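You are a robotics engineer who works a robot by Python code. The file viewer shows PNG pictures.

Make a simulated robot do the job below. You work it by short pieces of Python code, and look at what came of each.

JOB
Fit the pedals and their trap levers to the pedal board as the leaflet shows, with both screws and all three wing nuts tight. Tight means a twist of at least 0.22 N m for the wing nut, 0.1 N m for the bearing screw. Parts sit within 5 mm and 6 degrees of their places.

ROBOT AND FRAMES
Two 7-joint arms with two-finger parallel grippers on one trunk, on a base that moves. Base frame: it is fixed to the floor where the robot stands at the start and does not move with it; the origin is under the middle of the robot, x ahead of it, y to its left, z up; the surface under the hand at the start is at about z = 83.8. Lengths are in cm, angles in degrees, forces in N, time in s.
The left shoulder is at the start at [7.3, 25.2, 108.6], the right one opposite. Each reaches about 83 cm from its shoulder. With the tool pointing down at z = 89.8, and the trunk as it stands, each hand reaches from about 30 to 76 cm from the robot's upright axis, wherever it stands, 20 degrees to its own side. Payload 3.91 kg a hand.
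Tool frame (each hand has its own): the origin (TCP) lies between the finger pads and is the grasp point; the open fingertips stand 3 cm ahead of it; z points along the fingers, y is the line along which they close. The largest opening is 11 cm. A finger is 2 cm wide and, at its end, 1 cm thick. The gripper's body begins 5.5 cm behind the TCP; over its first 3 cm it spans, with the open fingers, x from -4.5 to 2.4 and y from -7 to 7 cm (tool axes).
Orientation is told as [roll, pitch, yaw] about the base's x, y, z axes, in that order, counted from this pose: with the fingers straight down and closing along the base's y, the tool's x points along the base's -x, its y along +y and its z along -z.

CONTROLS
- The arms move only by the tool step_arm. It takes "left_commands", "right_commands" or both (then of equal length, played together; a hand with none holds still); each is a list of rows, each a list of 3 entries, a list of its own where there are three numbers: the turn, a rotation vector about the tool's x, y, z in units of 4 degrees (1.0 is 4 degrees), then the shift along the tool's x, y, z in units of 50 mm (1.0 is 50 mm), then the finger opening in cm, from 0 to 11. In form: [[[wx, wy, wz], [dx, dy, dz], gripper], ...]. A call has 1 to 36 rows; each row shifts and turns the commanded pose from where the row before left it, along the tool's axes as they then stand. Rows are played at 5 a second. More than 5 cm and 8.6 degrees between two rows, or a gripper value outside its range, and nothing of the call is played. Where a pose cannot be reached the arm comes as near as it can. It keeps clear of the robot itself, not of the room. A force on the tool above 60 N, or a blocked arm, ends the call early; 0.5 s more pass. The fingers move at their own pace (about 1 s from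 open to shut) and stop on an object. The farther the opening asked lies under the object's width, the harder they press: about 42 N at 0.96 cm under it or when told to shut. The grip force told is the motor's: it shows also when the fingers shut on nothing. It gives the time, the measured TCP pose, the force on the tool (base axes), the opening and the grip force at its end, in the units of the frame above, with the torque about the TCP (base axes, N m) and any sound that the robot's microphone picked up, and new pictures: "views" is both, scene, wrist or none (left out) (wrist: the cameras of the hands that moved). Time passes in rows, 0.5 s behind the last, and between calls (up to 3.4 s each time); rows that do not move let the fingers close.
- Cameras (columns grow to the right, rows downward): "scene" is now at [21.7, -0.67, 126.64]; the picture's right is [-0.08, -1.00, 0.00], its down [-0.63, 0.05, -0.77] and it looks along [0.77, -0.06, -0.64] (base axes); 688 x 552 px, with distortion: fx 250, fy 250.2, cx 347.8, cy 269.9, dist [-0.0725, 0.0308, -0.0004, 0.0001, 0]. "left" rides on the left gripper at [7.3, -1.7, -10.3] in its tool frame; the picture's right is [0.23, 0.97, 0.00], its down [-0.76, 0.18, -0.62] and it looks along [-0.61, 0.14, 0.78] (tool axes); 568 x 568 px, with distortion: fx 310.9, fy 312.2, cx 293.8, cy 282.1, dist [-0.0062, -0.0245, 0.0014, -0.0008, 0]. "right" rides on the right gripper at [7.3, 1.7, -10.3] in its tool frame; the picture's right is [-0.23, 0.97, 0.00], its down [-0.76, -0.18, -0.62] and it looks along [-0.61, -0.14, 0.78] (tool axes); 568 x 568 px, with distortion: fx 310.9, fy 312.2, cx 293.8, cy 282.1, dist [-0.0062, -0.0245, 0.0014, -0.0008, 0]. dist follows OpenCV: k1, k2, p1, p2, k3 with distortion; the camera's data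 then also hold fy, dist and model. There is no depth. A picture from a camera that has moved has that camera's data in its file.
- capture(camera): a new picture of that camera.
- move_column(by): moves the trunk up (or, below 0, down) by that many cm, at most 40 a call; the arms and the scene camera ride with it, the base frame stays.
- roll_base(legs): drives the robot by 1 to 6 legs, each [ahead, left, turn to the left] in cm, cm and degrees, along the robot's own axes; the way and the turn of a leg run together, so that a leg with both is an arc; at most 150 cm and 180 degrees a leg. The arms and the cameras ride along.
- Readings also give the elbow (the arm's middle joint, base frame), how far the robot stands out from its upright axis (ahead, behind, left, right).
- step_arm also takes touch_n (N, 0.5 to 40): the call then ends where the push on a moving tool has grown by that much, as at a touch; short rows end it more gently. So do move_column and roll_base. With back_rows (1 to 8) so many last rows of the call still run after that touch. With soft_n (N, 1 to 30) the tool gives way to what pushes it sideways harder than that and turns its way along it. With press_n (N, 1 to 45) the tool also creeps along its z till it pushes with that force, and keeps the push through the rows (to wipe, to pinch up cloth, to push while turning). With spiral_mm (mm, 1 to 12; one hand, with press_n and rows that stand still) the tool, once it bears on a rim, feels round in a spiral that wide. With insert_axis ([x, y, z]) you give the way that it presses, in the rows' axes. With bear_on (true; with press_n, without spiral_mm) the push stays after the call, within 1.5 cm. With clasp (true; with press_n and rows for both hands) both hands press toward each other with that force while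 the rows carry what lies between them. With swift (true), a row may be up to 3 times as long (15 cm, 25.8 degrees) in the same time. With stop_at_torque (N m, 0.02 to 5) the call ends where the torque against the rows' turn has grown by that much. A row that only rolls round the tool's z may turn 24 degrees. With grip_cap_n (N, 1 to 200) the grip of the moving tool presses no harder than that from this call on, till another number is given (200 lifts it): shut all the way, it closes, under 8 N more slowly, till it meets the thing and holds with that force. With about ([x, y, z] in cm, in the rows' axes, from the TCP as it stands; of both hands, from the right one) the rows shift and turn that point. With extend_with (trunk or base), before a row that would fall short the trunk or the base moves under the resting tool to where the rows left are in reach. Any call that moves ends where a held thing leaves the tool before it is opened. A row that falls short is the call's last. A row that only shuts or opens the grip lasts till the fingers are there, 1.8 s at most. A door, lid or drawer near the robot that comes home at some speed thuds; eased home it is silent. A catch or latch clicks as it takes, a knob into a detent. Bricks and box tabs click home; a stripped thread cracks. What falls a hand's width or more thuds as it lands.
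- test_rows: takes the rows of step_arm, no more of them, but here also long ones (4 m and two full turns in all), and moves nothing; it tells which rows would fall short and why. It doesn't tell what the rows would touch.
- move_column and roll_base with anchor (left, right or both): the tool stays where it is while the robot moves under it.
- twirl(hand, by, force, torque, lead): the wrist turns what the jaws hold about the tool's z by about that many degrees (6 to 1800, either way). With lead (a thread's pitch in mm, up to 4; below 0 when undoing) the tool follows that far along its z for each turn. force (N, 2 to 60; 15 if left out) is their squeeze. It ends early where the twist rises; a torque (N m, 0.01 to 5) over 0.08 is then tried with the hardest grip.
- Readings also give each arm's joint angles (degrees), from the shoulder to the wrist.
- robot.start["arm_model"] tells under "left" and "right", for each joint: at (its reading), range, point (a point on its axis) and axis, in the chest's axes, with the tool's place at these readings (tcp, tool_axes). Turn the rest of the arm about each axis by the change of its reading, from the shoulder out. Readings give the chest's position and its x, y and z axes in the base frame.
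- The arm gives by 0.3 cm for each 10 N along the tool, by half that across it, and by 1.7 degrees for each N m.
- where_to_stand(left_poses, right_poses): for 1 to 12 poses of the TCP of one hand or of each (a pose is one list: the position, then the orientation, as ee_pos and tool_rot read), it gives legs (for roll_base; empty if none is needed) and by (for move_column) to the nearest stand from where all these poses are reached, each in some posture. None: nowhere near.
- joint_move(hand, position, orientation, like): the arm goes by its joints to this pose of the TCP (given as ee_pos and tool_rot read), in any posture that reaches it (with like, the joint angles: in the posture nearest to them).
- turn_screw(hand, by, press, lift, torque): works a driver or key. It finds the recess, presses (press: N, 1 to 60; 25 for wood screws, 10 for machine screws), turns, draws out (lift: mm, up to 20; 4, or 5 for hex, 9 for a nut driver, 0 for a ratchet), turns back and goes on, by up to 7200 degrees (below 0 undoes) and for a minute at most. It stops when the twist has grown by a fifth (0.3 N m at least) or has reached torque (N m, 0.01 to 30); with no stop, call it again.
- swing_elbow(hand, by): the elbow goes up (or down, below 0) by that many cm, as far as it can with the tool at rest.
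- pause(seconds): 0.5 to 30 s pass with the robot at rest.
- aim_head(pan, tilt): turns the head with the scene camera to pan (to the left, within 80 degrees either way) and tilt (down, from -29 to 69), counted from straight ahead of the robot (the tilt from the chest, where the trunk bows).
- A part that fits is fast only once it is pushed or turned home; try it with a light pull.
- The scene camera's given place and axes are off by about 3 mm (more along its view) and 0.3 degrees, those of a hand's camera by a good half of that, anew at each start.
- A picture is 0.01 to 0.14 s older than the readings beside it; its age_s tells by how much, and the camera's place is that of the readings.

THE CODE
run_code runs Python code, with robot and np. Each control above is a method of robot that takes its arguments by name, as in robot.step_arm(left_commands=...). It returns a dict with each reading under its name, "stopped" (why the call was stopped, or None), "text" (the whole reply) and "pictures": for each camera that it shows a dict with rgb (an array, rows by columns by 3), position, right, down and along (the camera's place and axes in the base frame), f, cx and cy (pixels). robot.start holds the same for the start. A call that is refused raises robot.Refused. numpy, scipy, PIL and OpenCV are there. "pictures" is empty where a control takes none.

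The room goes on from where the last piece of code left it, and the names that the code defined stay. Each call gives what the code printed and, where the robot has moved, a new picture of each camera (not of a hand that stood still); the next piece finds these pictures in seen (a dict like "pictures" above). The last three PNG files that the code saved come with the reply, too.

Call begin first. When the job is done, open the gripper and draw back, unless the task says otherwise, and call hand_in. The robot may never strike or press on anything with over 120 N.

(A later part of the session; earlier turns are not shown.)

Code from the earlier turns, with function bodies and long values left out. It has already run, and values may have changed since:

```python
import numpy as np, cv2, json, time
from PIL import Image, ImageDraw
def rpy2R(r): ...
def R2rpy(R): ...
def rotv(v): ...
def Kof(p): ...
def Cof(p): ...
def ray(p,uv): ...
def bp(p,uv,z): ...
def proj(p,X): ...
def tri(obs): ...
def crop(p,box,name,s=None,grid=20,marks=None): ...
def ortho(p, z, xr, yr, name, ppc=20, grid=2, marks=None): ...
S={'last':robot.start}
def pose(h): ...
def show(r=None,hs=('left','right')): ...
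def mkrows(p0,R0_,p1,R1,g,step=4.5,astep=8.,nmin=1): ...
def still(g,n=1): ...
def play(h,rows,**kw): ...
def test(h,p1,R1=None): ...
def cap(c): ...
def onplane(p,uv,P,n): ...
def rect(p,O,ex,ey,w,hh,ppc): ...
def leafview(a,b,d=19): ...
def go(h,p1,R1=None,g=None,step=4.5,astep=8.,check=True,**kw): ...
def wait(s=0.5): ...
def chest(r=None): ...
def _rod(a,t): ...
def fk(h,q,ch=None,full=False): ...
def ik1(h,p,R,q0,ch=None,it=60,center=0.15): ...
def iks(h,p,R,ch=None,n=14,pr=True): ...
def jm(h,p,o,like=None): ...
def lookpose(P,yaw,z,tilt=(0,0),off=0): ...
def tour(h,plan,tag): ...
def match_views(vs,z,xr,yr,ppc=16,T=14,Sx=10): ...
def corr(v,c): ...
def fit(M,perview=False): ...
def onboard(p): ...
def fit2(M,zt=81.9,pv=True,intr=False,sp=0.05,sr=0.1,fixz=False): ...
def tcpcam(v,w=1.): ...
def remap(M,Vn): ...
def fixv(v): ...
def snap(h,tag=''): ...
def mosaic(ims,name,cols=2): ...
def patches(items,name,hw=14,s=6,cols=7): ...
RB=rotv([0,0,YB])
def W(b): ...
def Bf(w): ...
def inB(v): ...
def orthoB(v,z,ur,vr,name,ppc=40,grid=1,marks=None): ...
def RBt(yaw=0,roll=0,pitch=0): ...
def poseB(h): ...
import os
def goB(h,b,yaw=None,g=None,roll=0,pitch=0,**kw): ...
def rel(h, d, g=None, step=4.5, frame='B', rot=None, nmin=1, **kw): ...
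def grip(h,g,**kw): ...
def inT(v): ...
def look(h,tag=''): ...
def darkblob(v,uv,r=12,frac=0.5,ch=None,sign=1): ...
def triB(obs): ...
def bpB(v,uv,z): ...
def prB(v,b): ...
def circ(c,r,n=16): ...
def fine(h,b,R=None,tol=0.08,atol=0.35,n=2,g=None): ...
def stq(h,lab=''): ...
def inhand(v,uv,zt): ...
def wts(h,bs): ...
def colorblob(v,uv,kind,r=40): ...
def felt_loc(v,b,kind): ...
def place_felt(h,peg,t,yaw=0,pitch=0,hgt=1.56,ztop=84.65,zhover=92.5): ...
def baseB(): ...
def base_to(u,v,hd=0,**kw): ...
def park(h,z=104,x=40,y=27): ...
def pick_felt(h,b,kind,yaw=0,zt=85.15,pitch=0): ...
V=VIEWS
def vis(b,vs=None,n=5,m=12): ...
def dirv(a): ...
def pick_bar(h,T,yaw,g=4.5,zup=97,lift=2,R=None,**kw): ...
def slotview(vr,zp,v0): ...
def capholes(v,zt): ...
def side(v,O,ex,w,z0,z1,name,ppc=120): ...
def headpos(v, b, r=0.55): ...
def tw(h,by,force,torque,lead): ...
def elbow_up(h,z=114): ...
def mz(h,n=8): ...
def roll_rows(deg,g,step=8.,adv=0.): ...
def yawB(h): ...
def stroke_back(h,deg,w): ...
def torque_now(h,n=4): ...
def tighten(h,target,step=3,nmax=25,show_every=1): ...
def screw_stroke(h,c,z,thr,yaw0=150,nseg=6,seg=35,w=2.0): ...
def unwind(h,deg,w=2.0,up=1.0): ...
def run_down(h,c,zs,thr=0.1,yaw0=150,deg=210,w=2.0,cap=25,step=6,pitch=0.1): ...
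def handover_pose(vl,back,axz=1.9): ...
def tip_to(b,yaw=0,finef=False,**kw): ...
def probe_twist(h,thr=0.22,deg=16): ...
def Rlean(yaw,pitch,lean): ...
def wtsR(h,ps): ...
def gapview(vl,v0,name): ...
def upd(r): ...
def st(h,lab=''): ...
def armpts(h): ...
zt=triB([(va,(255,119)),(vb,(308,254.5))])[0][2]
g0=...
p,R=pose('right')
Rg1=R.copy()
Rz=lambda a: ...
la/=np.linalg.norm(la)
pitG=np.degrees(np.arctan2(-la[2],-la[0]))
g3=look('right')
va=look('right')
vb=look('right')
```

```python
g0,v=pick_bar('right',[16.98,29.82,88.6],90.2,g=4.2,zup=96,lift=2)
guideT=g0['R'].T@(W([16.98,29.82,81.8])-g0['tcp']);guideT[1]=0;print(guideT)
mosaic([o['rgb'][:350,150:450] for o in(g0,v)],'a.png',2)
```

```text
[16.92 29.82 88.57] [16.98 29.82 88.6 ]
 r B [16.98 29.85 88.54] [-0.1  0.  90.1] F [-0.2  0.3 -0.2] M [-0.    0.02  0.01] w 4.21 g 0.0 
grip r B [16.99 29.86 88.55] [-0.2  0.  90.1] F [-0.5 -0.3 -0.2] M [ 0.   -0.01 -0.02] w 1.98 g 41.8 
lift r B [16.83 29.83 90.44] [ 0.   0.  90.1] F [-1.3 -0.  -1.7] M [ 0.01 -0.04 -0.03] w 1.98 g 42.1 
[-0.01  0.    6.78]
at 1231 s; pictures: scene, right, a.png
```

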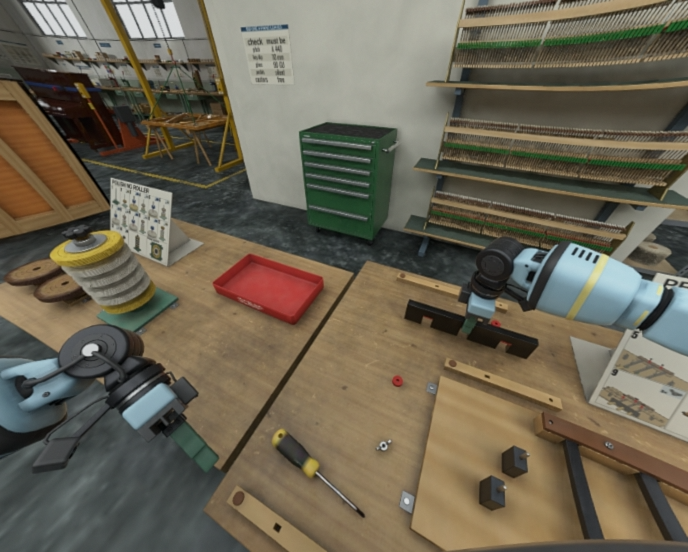

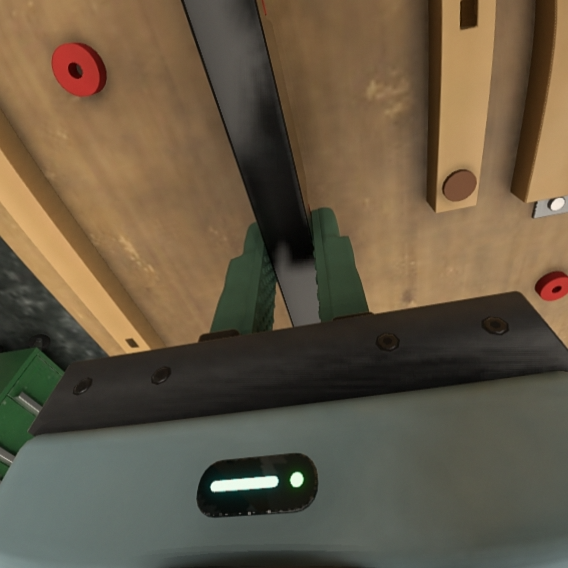

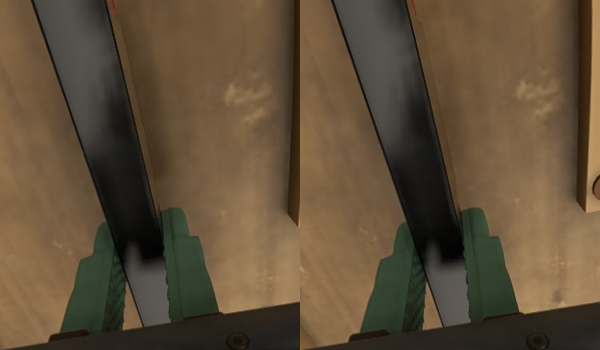

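```python
rel('right',[-2,0,14.5],step=2.5);goB('right',[0,34,105],105,step=3)
park('left',z=104,x=36,y=30)
base_to(-62,30,30);base_to(-66,8,0)
r=upd(robot.move_column(by=-4));print(r['trunk travel left (down, up)']);st('right');st('left')
goB('right',[-22.55,0,101],90,step=3);goB('right',[-22.55,0,94.2],90,step=2)
vr=fine('right',[-22.55,0,93.8],RBt(90),atol=0.15,n=3)
def gholes(vr): return [Bf(vr['tcp']+vr['R']@(guideT+[x,0,0])) for x in(13.85,-13.85)]
print(gholes(vr))
goB('left',[-24,27,98],0,g=0,roll=-20);goB('left',[-24,24,93],0,roll=-35,step=2.5);vl=look('left');print(Bf(vl['position']),Bf(S['last']['left_elbow']))
```

```text
base [-62.    30.17  29.97] None ['stops so far: 1']
base [-65.78   8.54  -0.03] None ['stops so far: 1']
[-41.7, 9.7]
 r B [-26.18 -13.46 100.98] [ 0.3 -0.2 74.9] F [-0.2  0.2 -2.2] M [-0.02 -0.02  0.01] w 1.98 g 41.4 
 l B [-30.23  38.13 100.03] [-0.2 -0.4  0.4] F [0.3 0.  0. ] M [-0.04 -0.02  0.01] w 0.02 g 31.2 
[array([-22.61, -13.89,  87.04]), array([-22.56,  13.81,  87.09])]
[-31.3   28.55 102.27] [-42.91  58.63 101.23]
at 1253 s; pictures: scene, right, left
```

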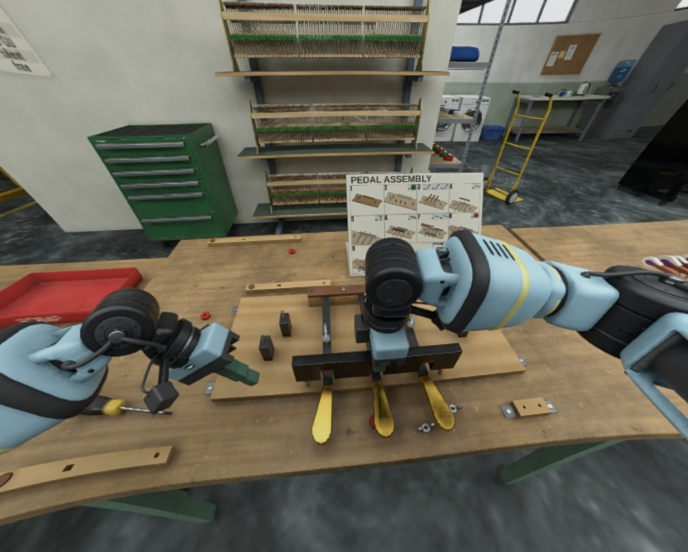

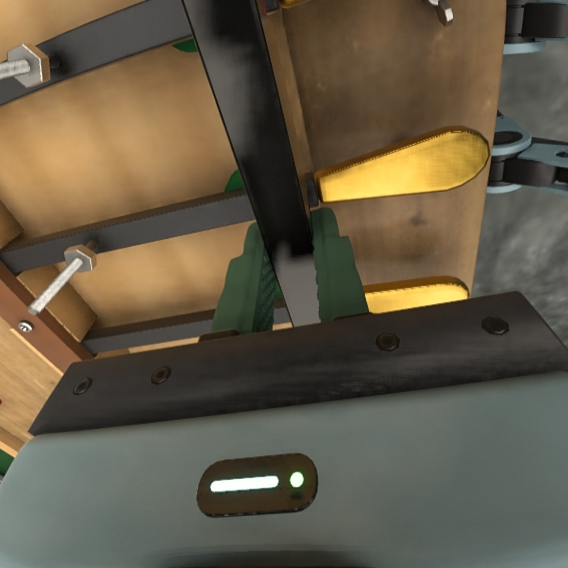

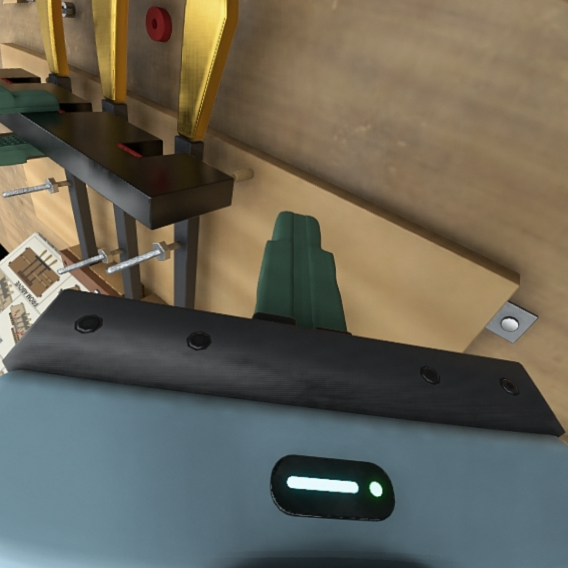

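```python
rel('right',[0.03,0.04,-1.5],step=0.15,touch_n=4);vr=look('right');st('right');print(gholes(vr));vl=snap('left')
zb=gholes(vr)[1][2]
mk=[prB(vl,b) for b in([-22.55-0.97,15.4,zb],[-22.55+0.97,15.4,zb],[-22.55-0.97,15.4,zb+6.1],[-22.55+0.97,15.4,zb+6.1],[-22.55-0.97,10.7,zb],[-22.55,14.25,83.4])]
crop(vl,(140,130,280,240),'a.png',s=7,grid=0,marks=mk)
```

```text
r B [-22.57   0.03  92.5 ] [-0.2 -0.1 89.9] F [-0.3 -0.5 -1.8] M [0.03 0.04 0.02] w 1.97 g 42.0 
[array([-22.66, -13.79,  85.65]), array([-22.6 ,  13.91,  85.72])]
at 1256 s; pictures: scene, right, a.png
```

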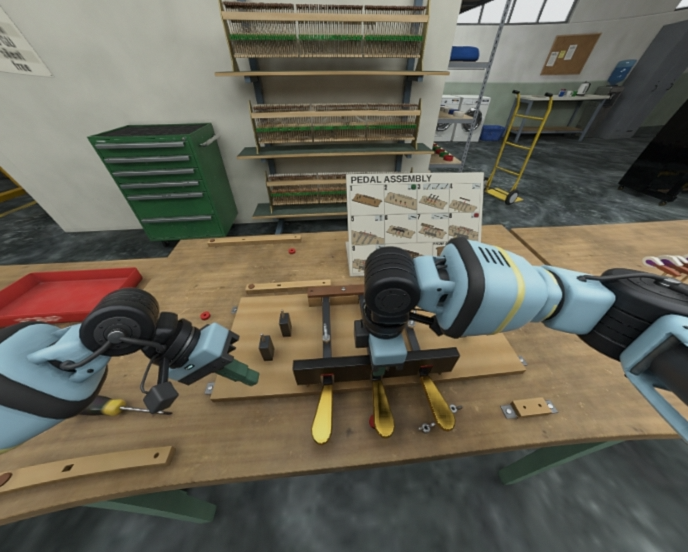

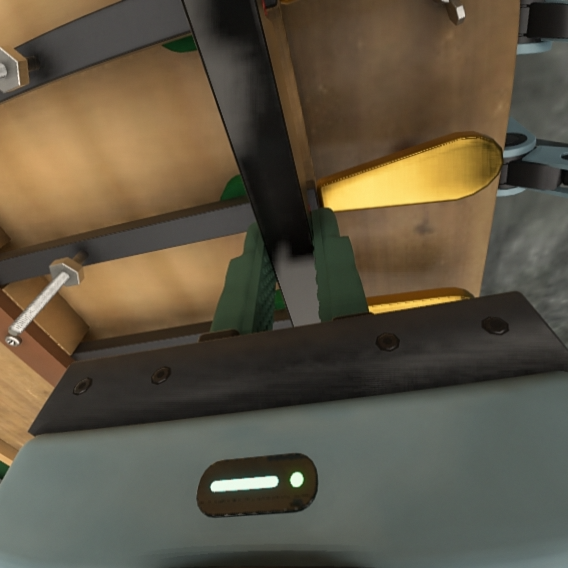

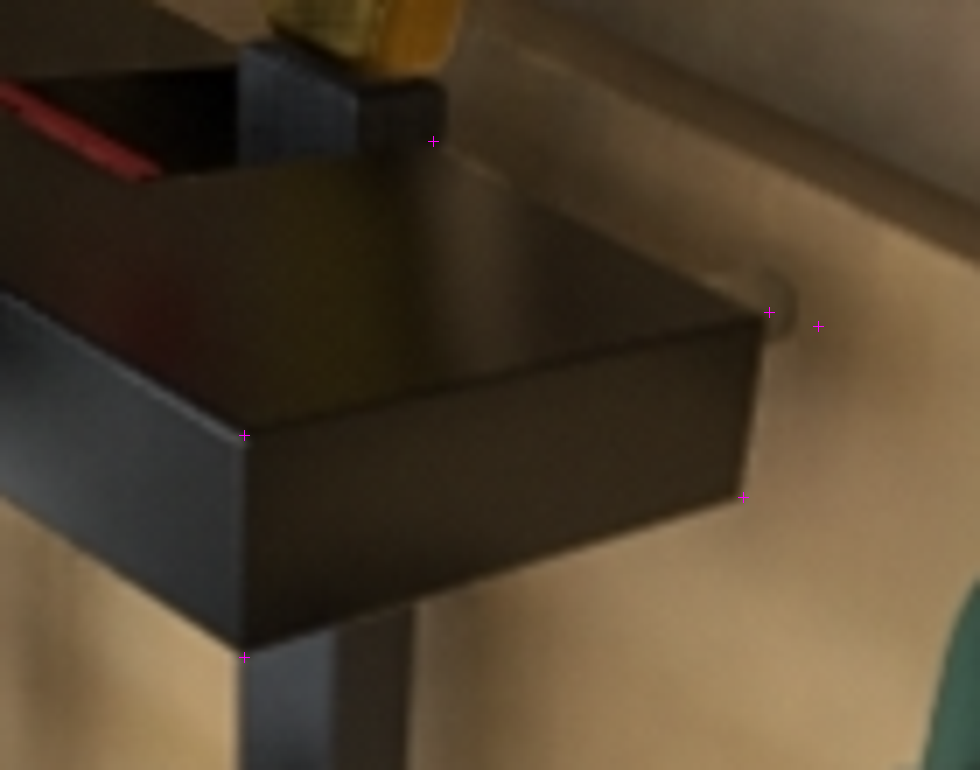

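```python
it=[]
for nm,b in(('L',[-22.55,13.85,85.0]),('R',[-22.55,-13.85,85.0])):
    for d,i,q in vis(b,vs=V[:140],n=7): it.append((V[i],q,'%s %d %d,%d'%(nm,i,round(q[0]),round(q[1])),[q,prB(V[i],[b[0],b[1],83.4])]))
patches(it,'a.png',hw=17,s=5)
```

```text
at 1256 s; pictures: a.png
```

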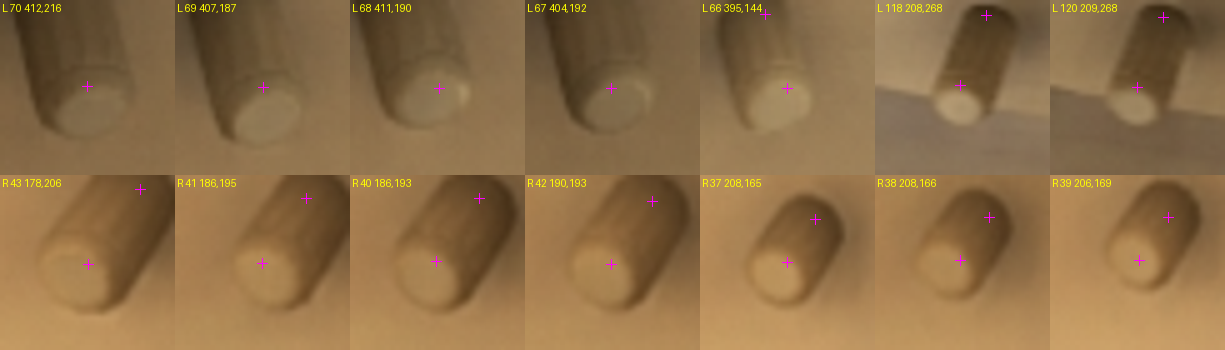

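```python
rel('right',[0.07,-0.06,-0.1],rot=[0,0,0.1]);vr=look('right');print(gholes(vr))
rel('right',[0,0,-2.3],step=0.1,touch_n=5);vr=look('right');st('right');print(gholes(vr));vl=snap('left')
crop(vl,(140,120,290,240),'a.png',s=5,grid=0)
```

```text
[array([-22.48, -13.86,  85.46]), array([-22.39,  13.84,  85.49])]
STOP stopped in row 23 (right hand): the force on the tool changed by as much as was asked; the commanded pose now lies on the row's line, as far along as the tool got
 r B [-22.5   -0.08  90.35] [-0.1  0.2 90. ] F [ 0.5 -0.3 -1.8] M [0.01 0.01 0.02] w 1.97 g 41.6 
[array([-22.5 , -13.92,  83.61]), array([-22.49,  13.79,  83.53])]
at 1263 s; pictures: scene, right, a.png
```

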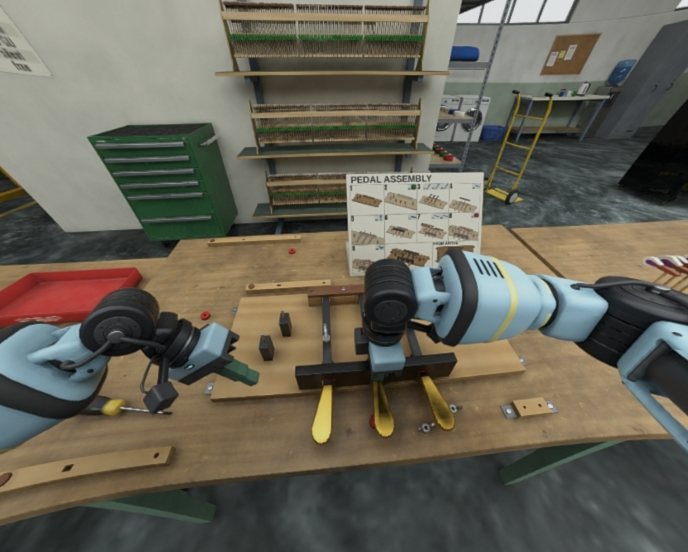

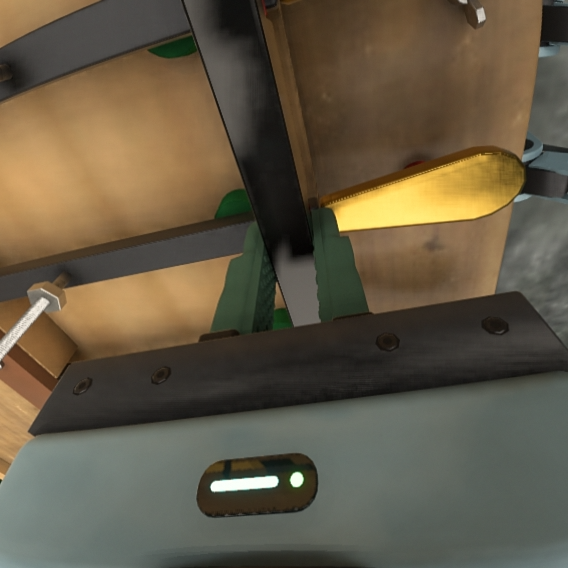

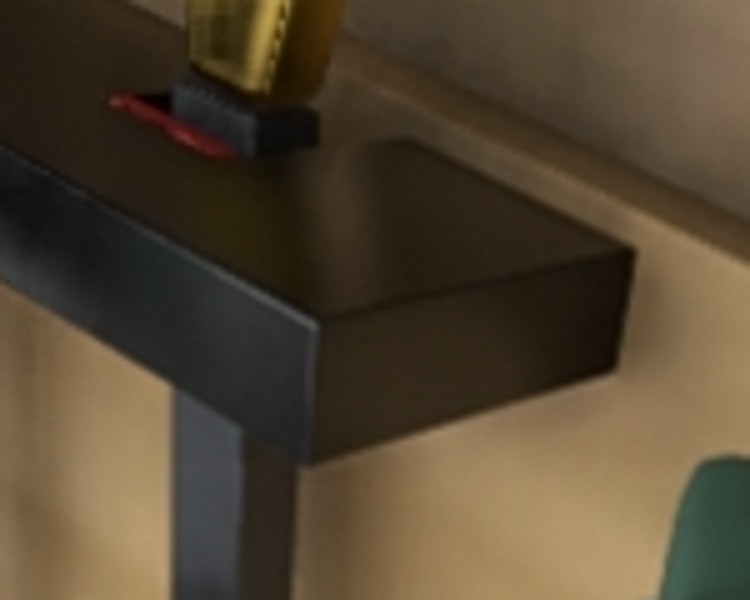

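```python
play('right',still(0,8),press_n=12);vr=look('right');st('right');print(gholes(vr))
grip('right',4.2);wait();rel('right',[0,0,11],step=2);st('right')
goB('left',[-24,34,100],0,g=11,step=2.5);elbow_up('left',116)
goB('right',[-22,-22,103],0)
base_to(-68,22,0)
goB('left',[-30,50,97],90);va=look('left');goB('left',[-30,58,97],90);vb=look('left');goB('left',[-28,44,97],0);vc=look('left')
print(va['id'],vb['id'],vc['id'])
mosaic([o['rgb'][:350] for o in(va,vb,vc)],'a.png',2)
```

```text
r B [-22.49  -0.07  90.32] [ 0.   0.1 90. ] F [-0.7 -1.2 10.4] M [-0.11  0.2   0.02] w 1.97 g 41.9 
[array([-22.5 , -13.9 ,  83.57]), array([-22.49,  13.8 ,  83.52])]
 r B [-22.57   0.06 100.73] [-0.1  0.1 90. ] F [0.4 0.7 0.2] M [ 0.03 -0.01  0.01] w 4.15 g 0.0 
base [-68.34  21.57  -0.23] None ['stops so far: 1']
326 327 328
at 1285 s; pictures: scene, right, left, a.png
```

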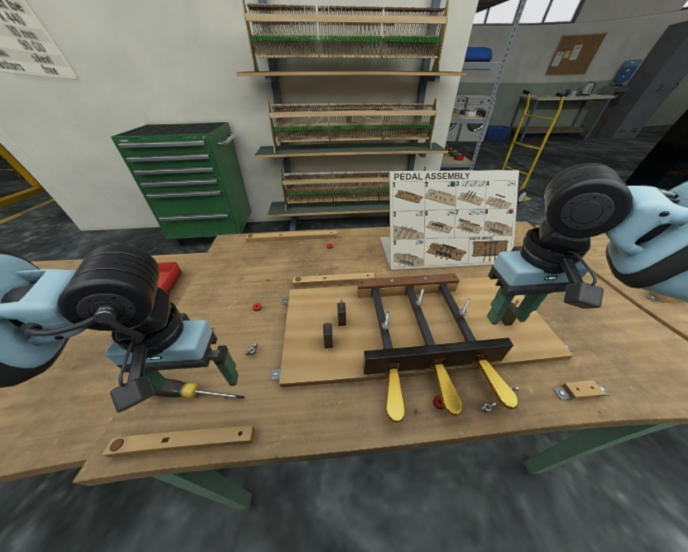

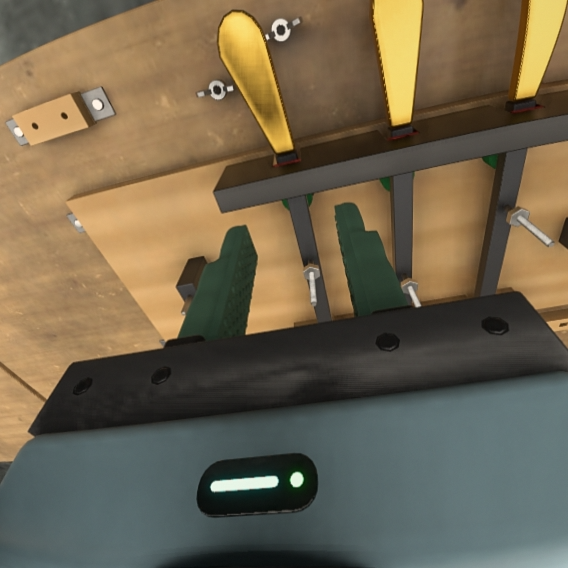

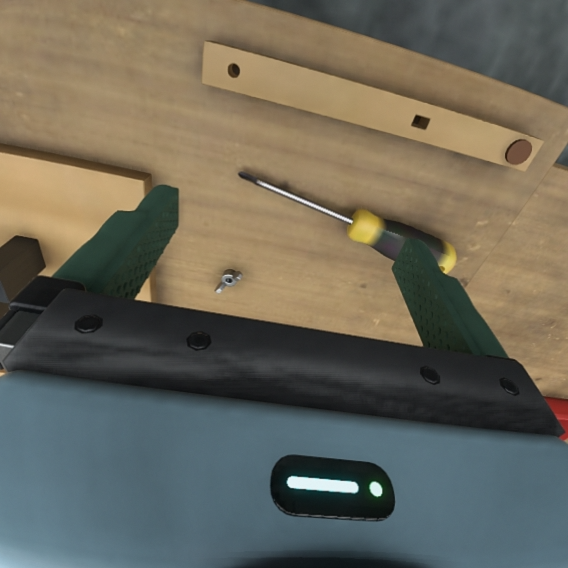

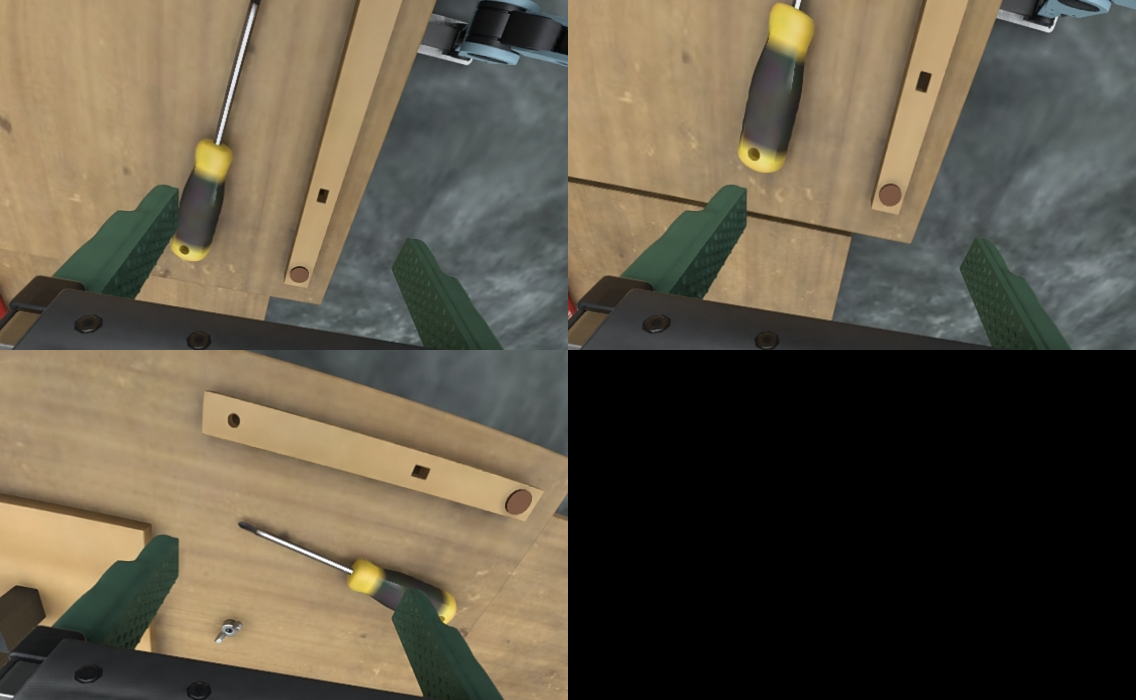

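```python
rh,e=triB([(va,(322.5,195.5)),(vb,(355.5,82)),(vc,(420.7,122))]);print('rect',rh,e)
print('button',triB([(va,(299.5,274.5)),(vb,(322,195)),(vc,(518.7,151.7))]))
print('round',bpB(vc,(233.7,70.7),rh[2]))
orthoB(vc,rh[2],(-35,-29),(36,64),'a.png',ppc=42,grid=1)
it=[]
for nm,b in(('LF',[-14.95,22.55,91.3]),('LR',[-9,19.1,91.3])):
    for d,i,q in vis(b,vs=V[:330],n=7): it.append((V[i],q,'%s %d %d,%d'%(nm,i,round(q[0]),round(q[1])),[q,prB(V[i],[b[0],b[1],88.6])]))
patches(it,'b.png',hw=17,s=5)
```

```text
rect [-32.78  51.88  83.61] [[-0.3, 0.4], [-0.2, -0.7], [0.2, -0.6]]
button (array([-32.78,  59.72,  83.85]), [[-0.4, 0.1], [0.2, -0.3], [0.3, -0.3]])
round [-32.73  38.99  83.61]
at 1285 s; pictures: a.png, b.png
```

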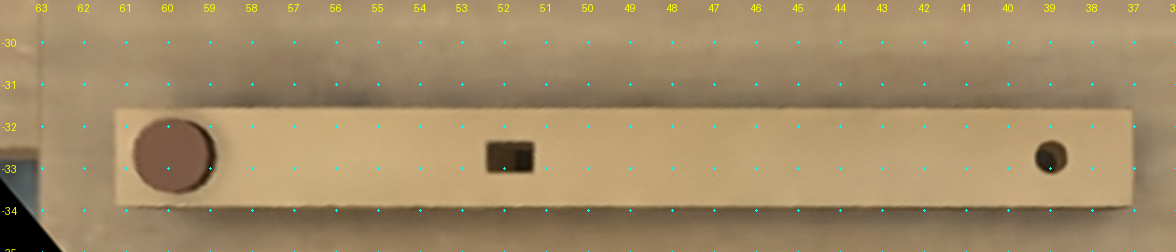

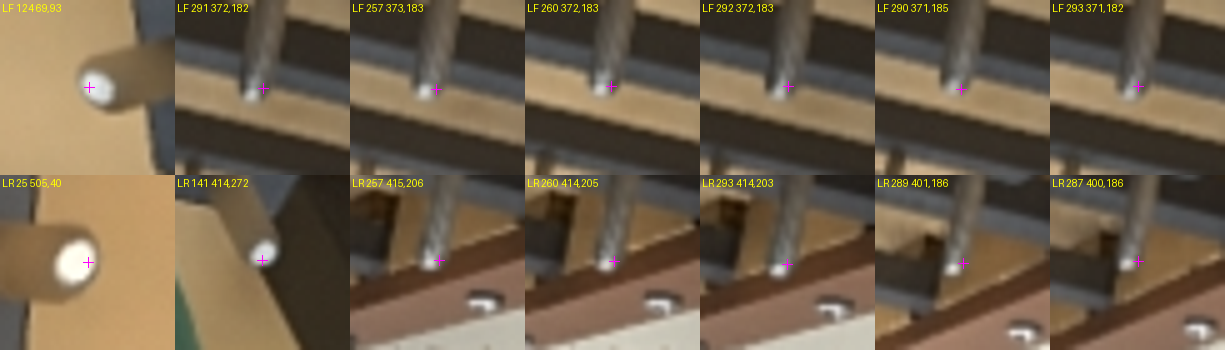

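```python
goB('left',[-28,50,100],90)
base_to(-64,18,0)
sv=[]
for b,yaw in [([-9,14,102],0),([-8,2,102],0),([-9,-12,102],0),([-12,-4,102],90),([-12,14,102],90),([-19,8,102],180),([-19,-12,102],180)]:
    try: goB('right',b,yaw,g=11)
    except RuntimeError as e: print(b,str(e)[:90]);continue
    sv.append(look('right'))
TIPS={'rodL':[-15,9.5,93.2],'rodM':[-9,0,93.2],'rodR':[-13,-9.5,93.2],'pinLF':[-15,22.5,91.35],'pinLR':[-9,19,91.35],'pinR':[-13,-22.5,91.35]}
it=[];OBS={}
for k,b in TIPS.items():
    vs4=vis(b,vs=sv,n=4);OBS[k]=vs4
    for d,i,q in vs4: it.append((V[i],q,'%s %d %d,%d'%(k,i,round(q[0]),round(q[1])),[q]))
patches(it,'a.png',hw=12,s=6,cols=8)
```

```text
base [-63.99  17.78  -0.23] None ['stops so far: 1']
  off right [-0.01 -0.25  0.25] 0.4
at 1305 s; pictures: scene, right, left, a.png
```

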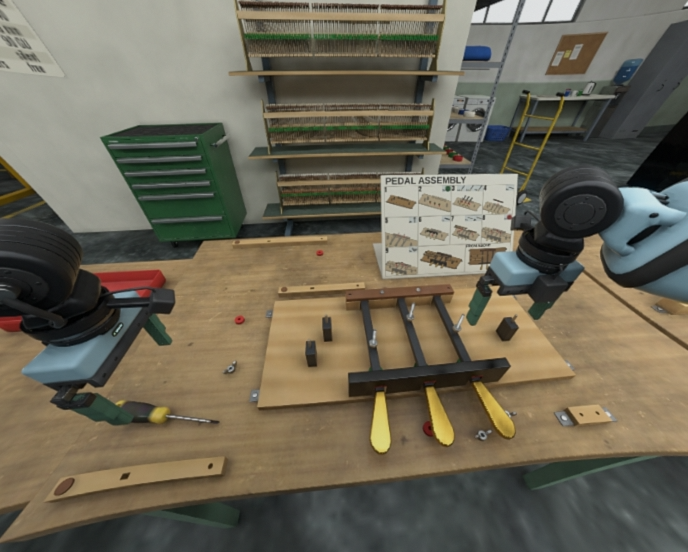

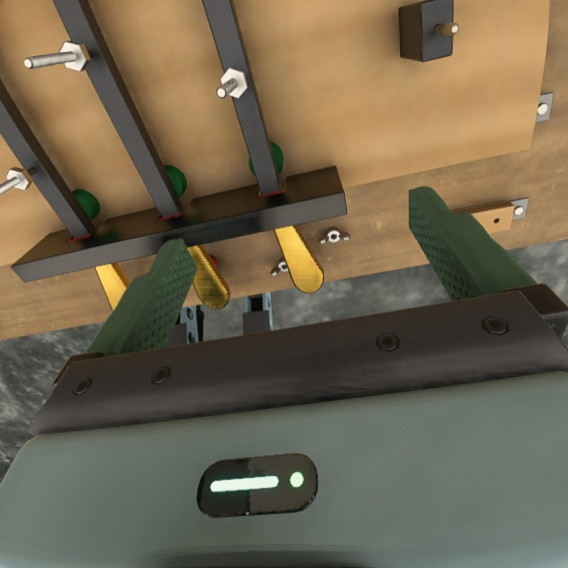

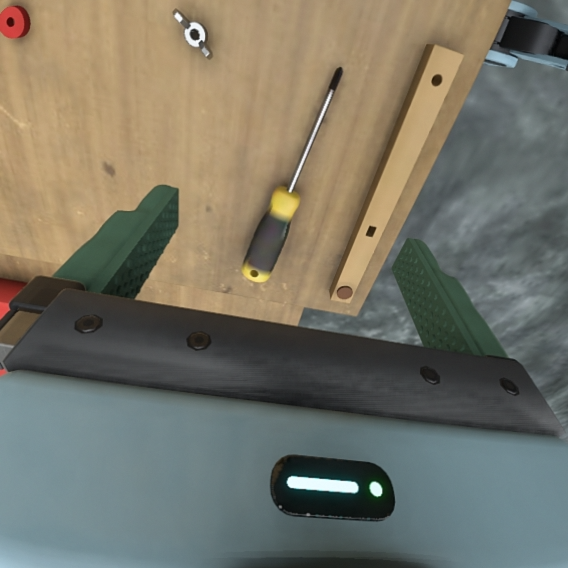

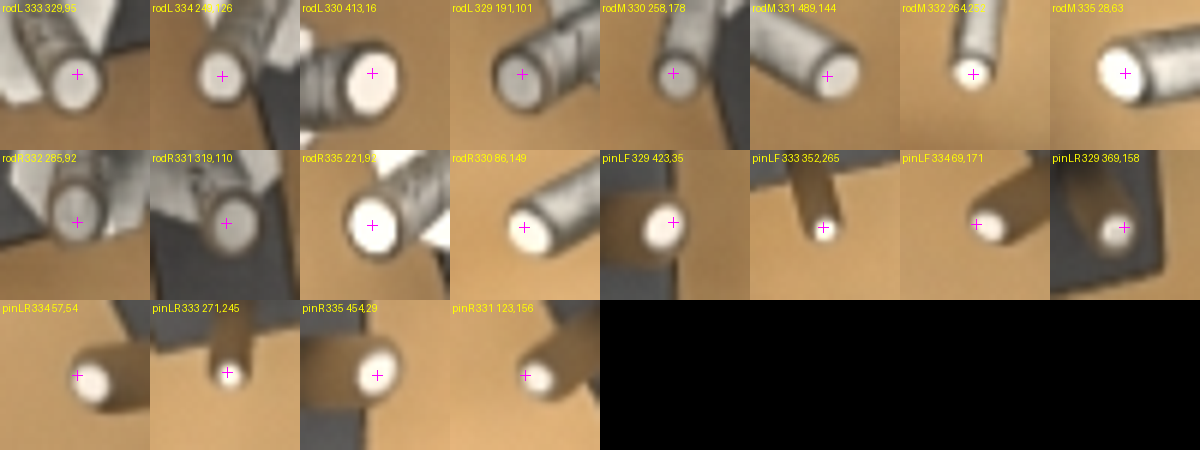

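```python
OFF={'rodL':[(-1,9),(-1,1),(0,11),(-3,6)],'rodM':[(4,5),(10,1),(-1,1),(-5,-1)],'rodR':[(0,-7),(8,1),(0,1),(6,7)],'pinLF':[(-10,4),(1,3),(13,3)],'pinLR':[(-8,5),(14,8),(2,3)],'pinR':[(0,-2),(12,4)]}
TP={}
for k in OFF:
    TP[k],e=triB([(V[i],q+np.array(o)/6) for (d,i,q),o in zip(OBS[k],OFF[k])]);print(k,TP[k],np.abs(e).max())
goB('right',[-20,-22,103],0,g=0)
base_to(-68,24,0)
g0,v=pick_bar('left',[-32.75,38.98+7.5,85.2],90.1,g=4.4,zup=94,lift=2)
def lever_hole(v,zt,x=7.5):
    t=inT(v);a,d=darkblob(v,proj(t,[x,0,zt]),r=22,frac=0.6);return bp(t,a,zt),d,a
zt=Bf(g0['tcp'])[2]-83.61;print(lever_hole(g0,zt),lever_hole(v,zt))
ortho(inT(v),zt,(-5,9),(-2.5,2.5),'a.png',ppc=60,grid=1)
```

```text
rodL [-14.96   9.5   93.33] 1.0
rodM [-8.98  0.03 93.23] 0.9
rodR [-12.98  -9.49  93.19] 1.4
pinLF [-15.01  22.35  91.51] 1.5
pinLR [-9.08 18.86 91.57] 1.8
pinR [-12.95 -22.46  91.32] 0.9
Traceback (most recent call last):
  File "code137", line 6, in <module>
    goB('right',[-20,-22,103],0,g=0)
    ~~~^^^^^^^^^^^^^^^^^^^^^^^^^^^^^
RuntimeError: right hand would fall short: row 6, 7, 8, 9, 10, 11, 12, 13, 14, 15, 16, 17, 18, 19, 20, 21, 22, 23 (row 6: joint 7 at its end (1 is at the shoulder); short by 0.2 cm and 4.0 degrees; another posture of the arm reaches the last pose; with extend_with the robot looks for a place from which the rows are in reach)
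at 1305 s; pictures: scene
```

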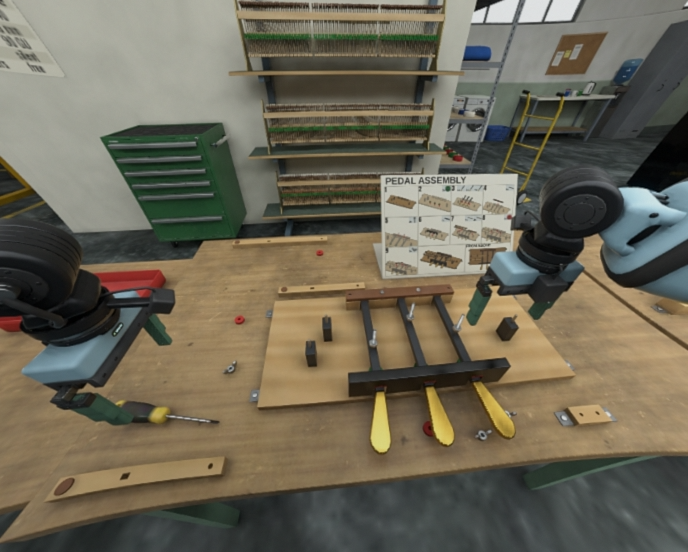

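```python
goB('right',[-20,-16,103],90,g=0);goB('right',[-20,-16,103],0)
base_to(-68,24,0)
g0,v=pick_bar('left',[-32.75,38.98+7.5,85.2],90.1,g=4.4,zup=94,lift=2)
def lever_hole(v,zt,x=7.5):
    t=inT(v);a,d=darkblob(v,proj(t,[x,0,zt]),r=22,frac=0.6);return bp(t,a,zt),d,a
zt=Bf(g0['tcp'])[2]-83.61;print(lever_hole(g0,zt),lever_hole(v,zt))
ortho(inT(v),zt,(-5,9),(-2.5,2.5),'a.png',ppc=50,grid=1)
```

```text
base [-67.85  24.31  -0.23] None ['stops so far: 1']
[-32.69  46.47  85.29] [-32.75  46.48  85.2 ]
 l B [-32.59  46.53  85.35] [-0.1 -0.2 89.9] F [-0.3  0.4 -0.7] M [0.02 0.   0.02] w 4.41 g 0.0 
grip l B [-32.59  46.54  85.34] [-0.1 -0.2 89.9] F [0.1 0.5 0.8] M [-0.06  0.01 -0.03] w 2.31 g 41.7 
lift l B [-32.79  46.55  87.2 ] [-0.1 -0.1 89.9] F [ 0.1 -0.4  0.7] M [-0.01 -0.02  0.03] w 2.31 g 42.0 
(array([7.56, 0.  , 1.66]), np.float64(27.458997485302593), array([349.44,  45.2 ])) (array([7.56, 0.01, 1.66]), np.float64(27.684122316935063), array([349.61,  45.21]))
at 1322 s; pictures: scene, right, left, a.png
```

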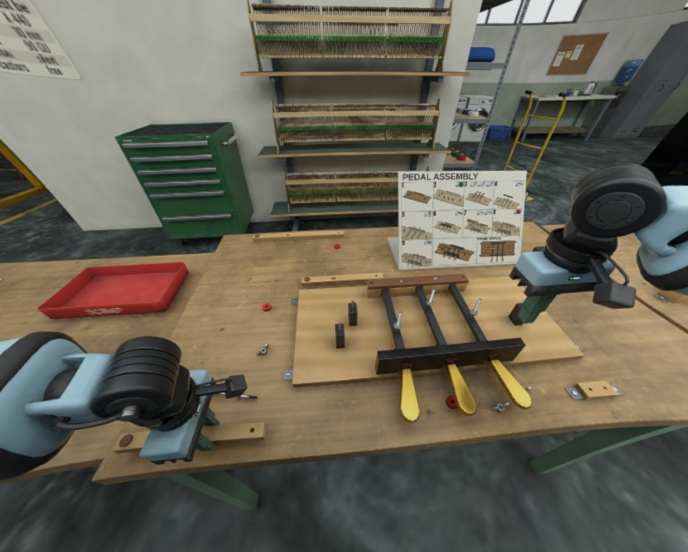

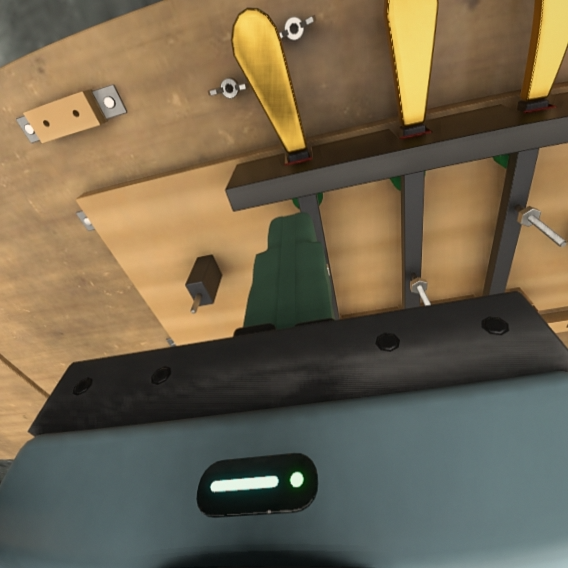

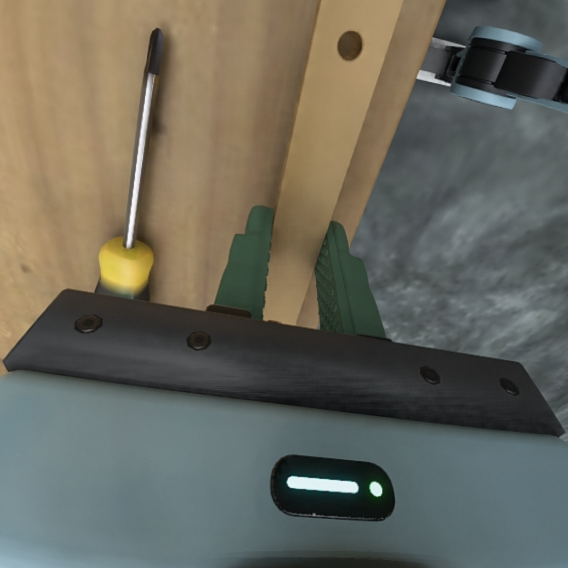

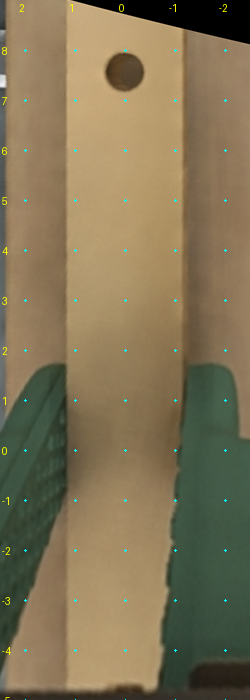

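```python
import inspect
v=look('left');st('left');st('right')
Image.fromarray(v['rgb']).save('a.png')
s=robot.capture(camera='scene')
Image.fromarray(s['pictures']['scene']['rgb']).save('b.png')
print(baseB())
print(armpts('left'))
```

```text
l B [-32.8   46.55  87.19] [-0.1 -0.1 89.9] F [ 1.2 -0.5 -1. ] M [ 0.02  0.01 -0.03] w 2.28 g 41.7 
 r B [-24.02  -9.68 103.1 ] [-0.2  0.1  0.4] F [ 0.4  0.  -0.7] M [0. 0. 0.] w 0.0 g 31.2 
[-67.87  24.32  -0.23]
(array([-61.95,  49.52, 115.73]), array([-41.59,  75.58, 110.94]), array([-32.63,  46.41, 106.29]))
at 1323 s; pictures: scene, a.png, b.png
```

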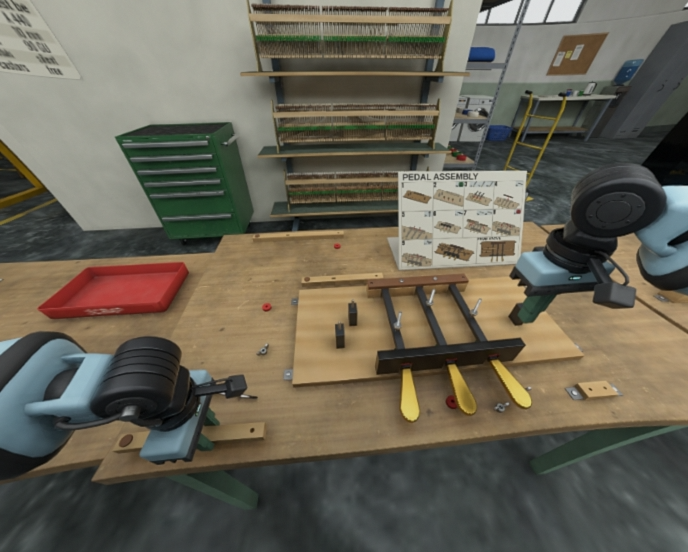

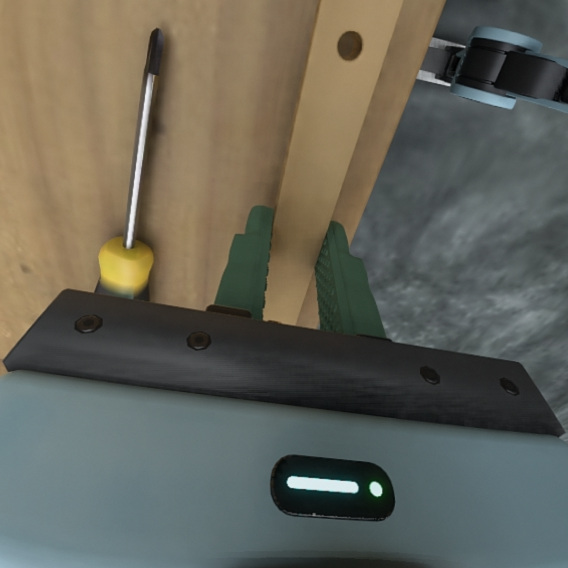

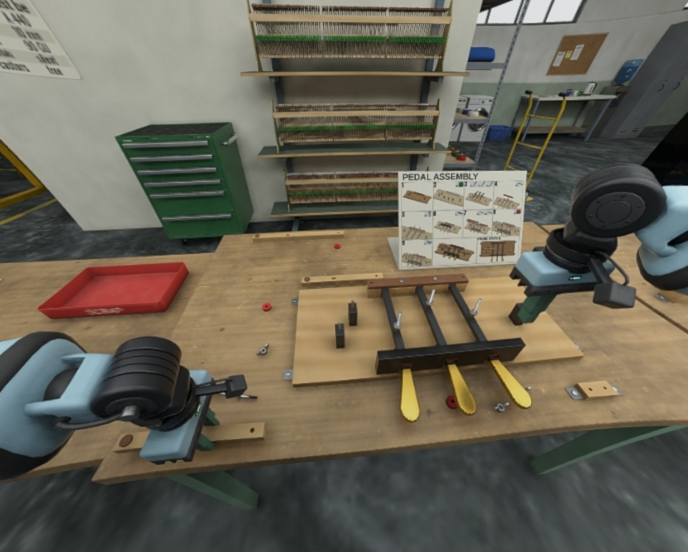

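```python
goB('right',[-24,-20,105],0)
goB('left',[-32.8,46.55,100],90,step=3)
print(test('left',W([-14.98,17.06,92]),RBt(90)))
goB('left',[-14.98,17.06,100],90,step=3)
v=fine('left',[-14.98,17.06,98.2],RBt(90));st('left')
t=inT(v);print(lever_hole(v,1.66))
crop(v,(220,0,460,330),'a.png',s=3,marks=[prB(v,[-14.97,9.5,93.25])])
```

```text
every row is in reach
 l B [-14.91  17.    98.2 ] [-0.1  0.1 90.3] F [-0.9 -0.2 -0.9] M [-0.01  0.01  0.  ] w 2.28 g 42.2 
(array([7.57, 0.03, 1.66]), np.float64(26.67698123917716), array([350.58,  45.24]))
at 1331 s; pictures: scene, right, left, a.png
```

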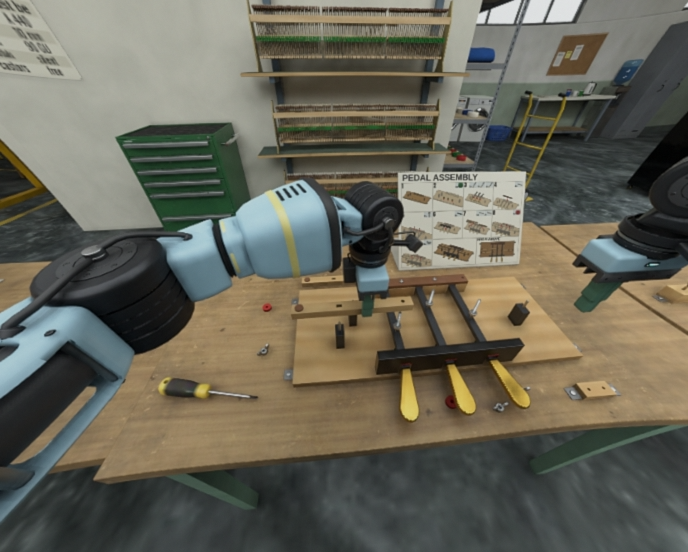

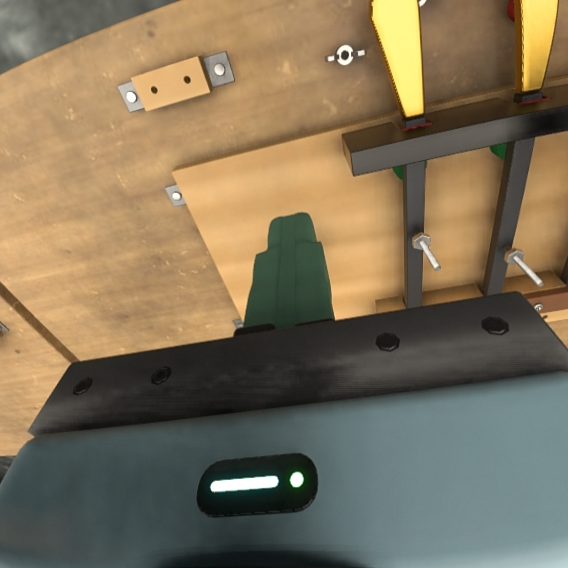

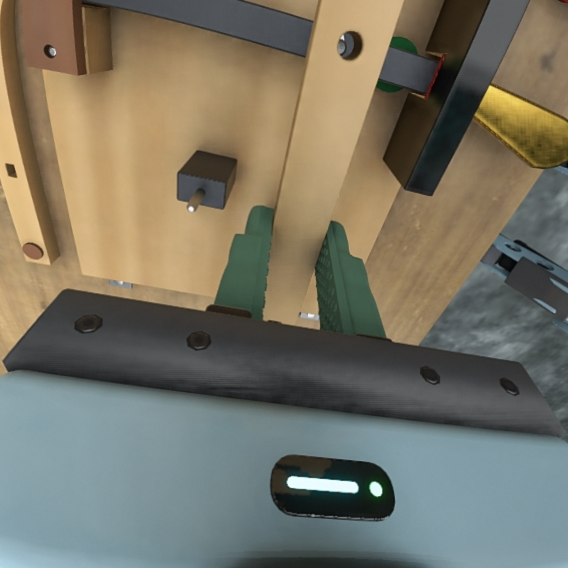

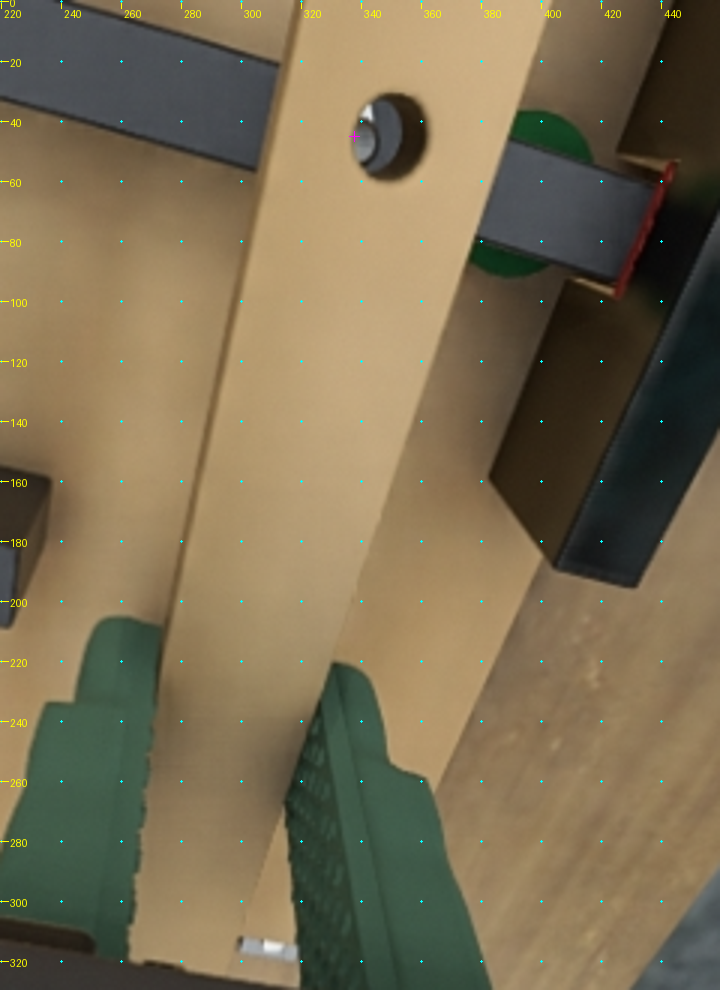

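```python
print(TP.keys())
print({k:TP[k] for k in TP})
v=fine('left',[-14.98,17.06,97.05],RBt(90),tol=0.06,n=3);st('left')
hu=Bf(v['tcp']+v['R']@[7.57,0.02,3.47]);ru=Bf(v['tcp']+v['R']@[-5.44,0.0,3.47]);print(hu,ru)
crop(v,(310,10,390,90),'a.png',s=10,marks=[prB(v,[-14.97,9.5,93.25]),prB(v,hu)])
```

```text
dict_keys(['rodL', 'rodM', 'rodR', 'pinLF', 'pinLR', 'pinR'])
{'rodL': array([-14.96,   9.5 ,  93.33]), 'rodM': array([-8.98,  0.03, 93.23]), 'rodR': array([-12.98,  -9.49,  93.19]), 'pinLF': array([-15.01,  22.35,  91.51]), 'pinLR': array([-9.08, 18.86, 91.57]), 'pinR': array([-12.95, -22.46,  91.32])}
 l B [-14.93  17.11  97.1 ] [-0.1  0.1 90.3] F [-0.9  0.5 -0.3] M [-0.03  0.01 -0.01] w 2.28 g 42.6 
[-14.93   9.49  93.64] [-14.97  22.5   93.62]
at 1334 s; pictures: scene, left, a.png
```

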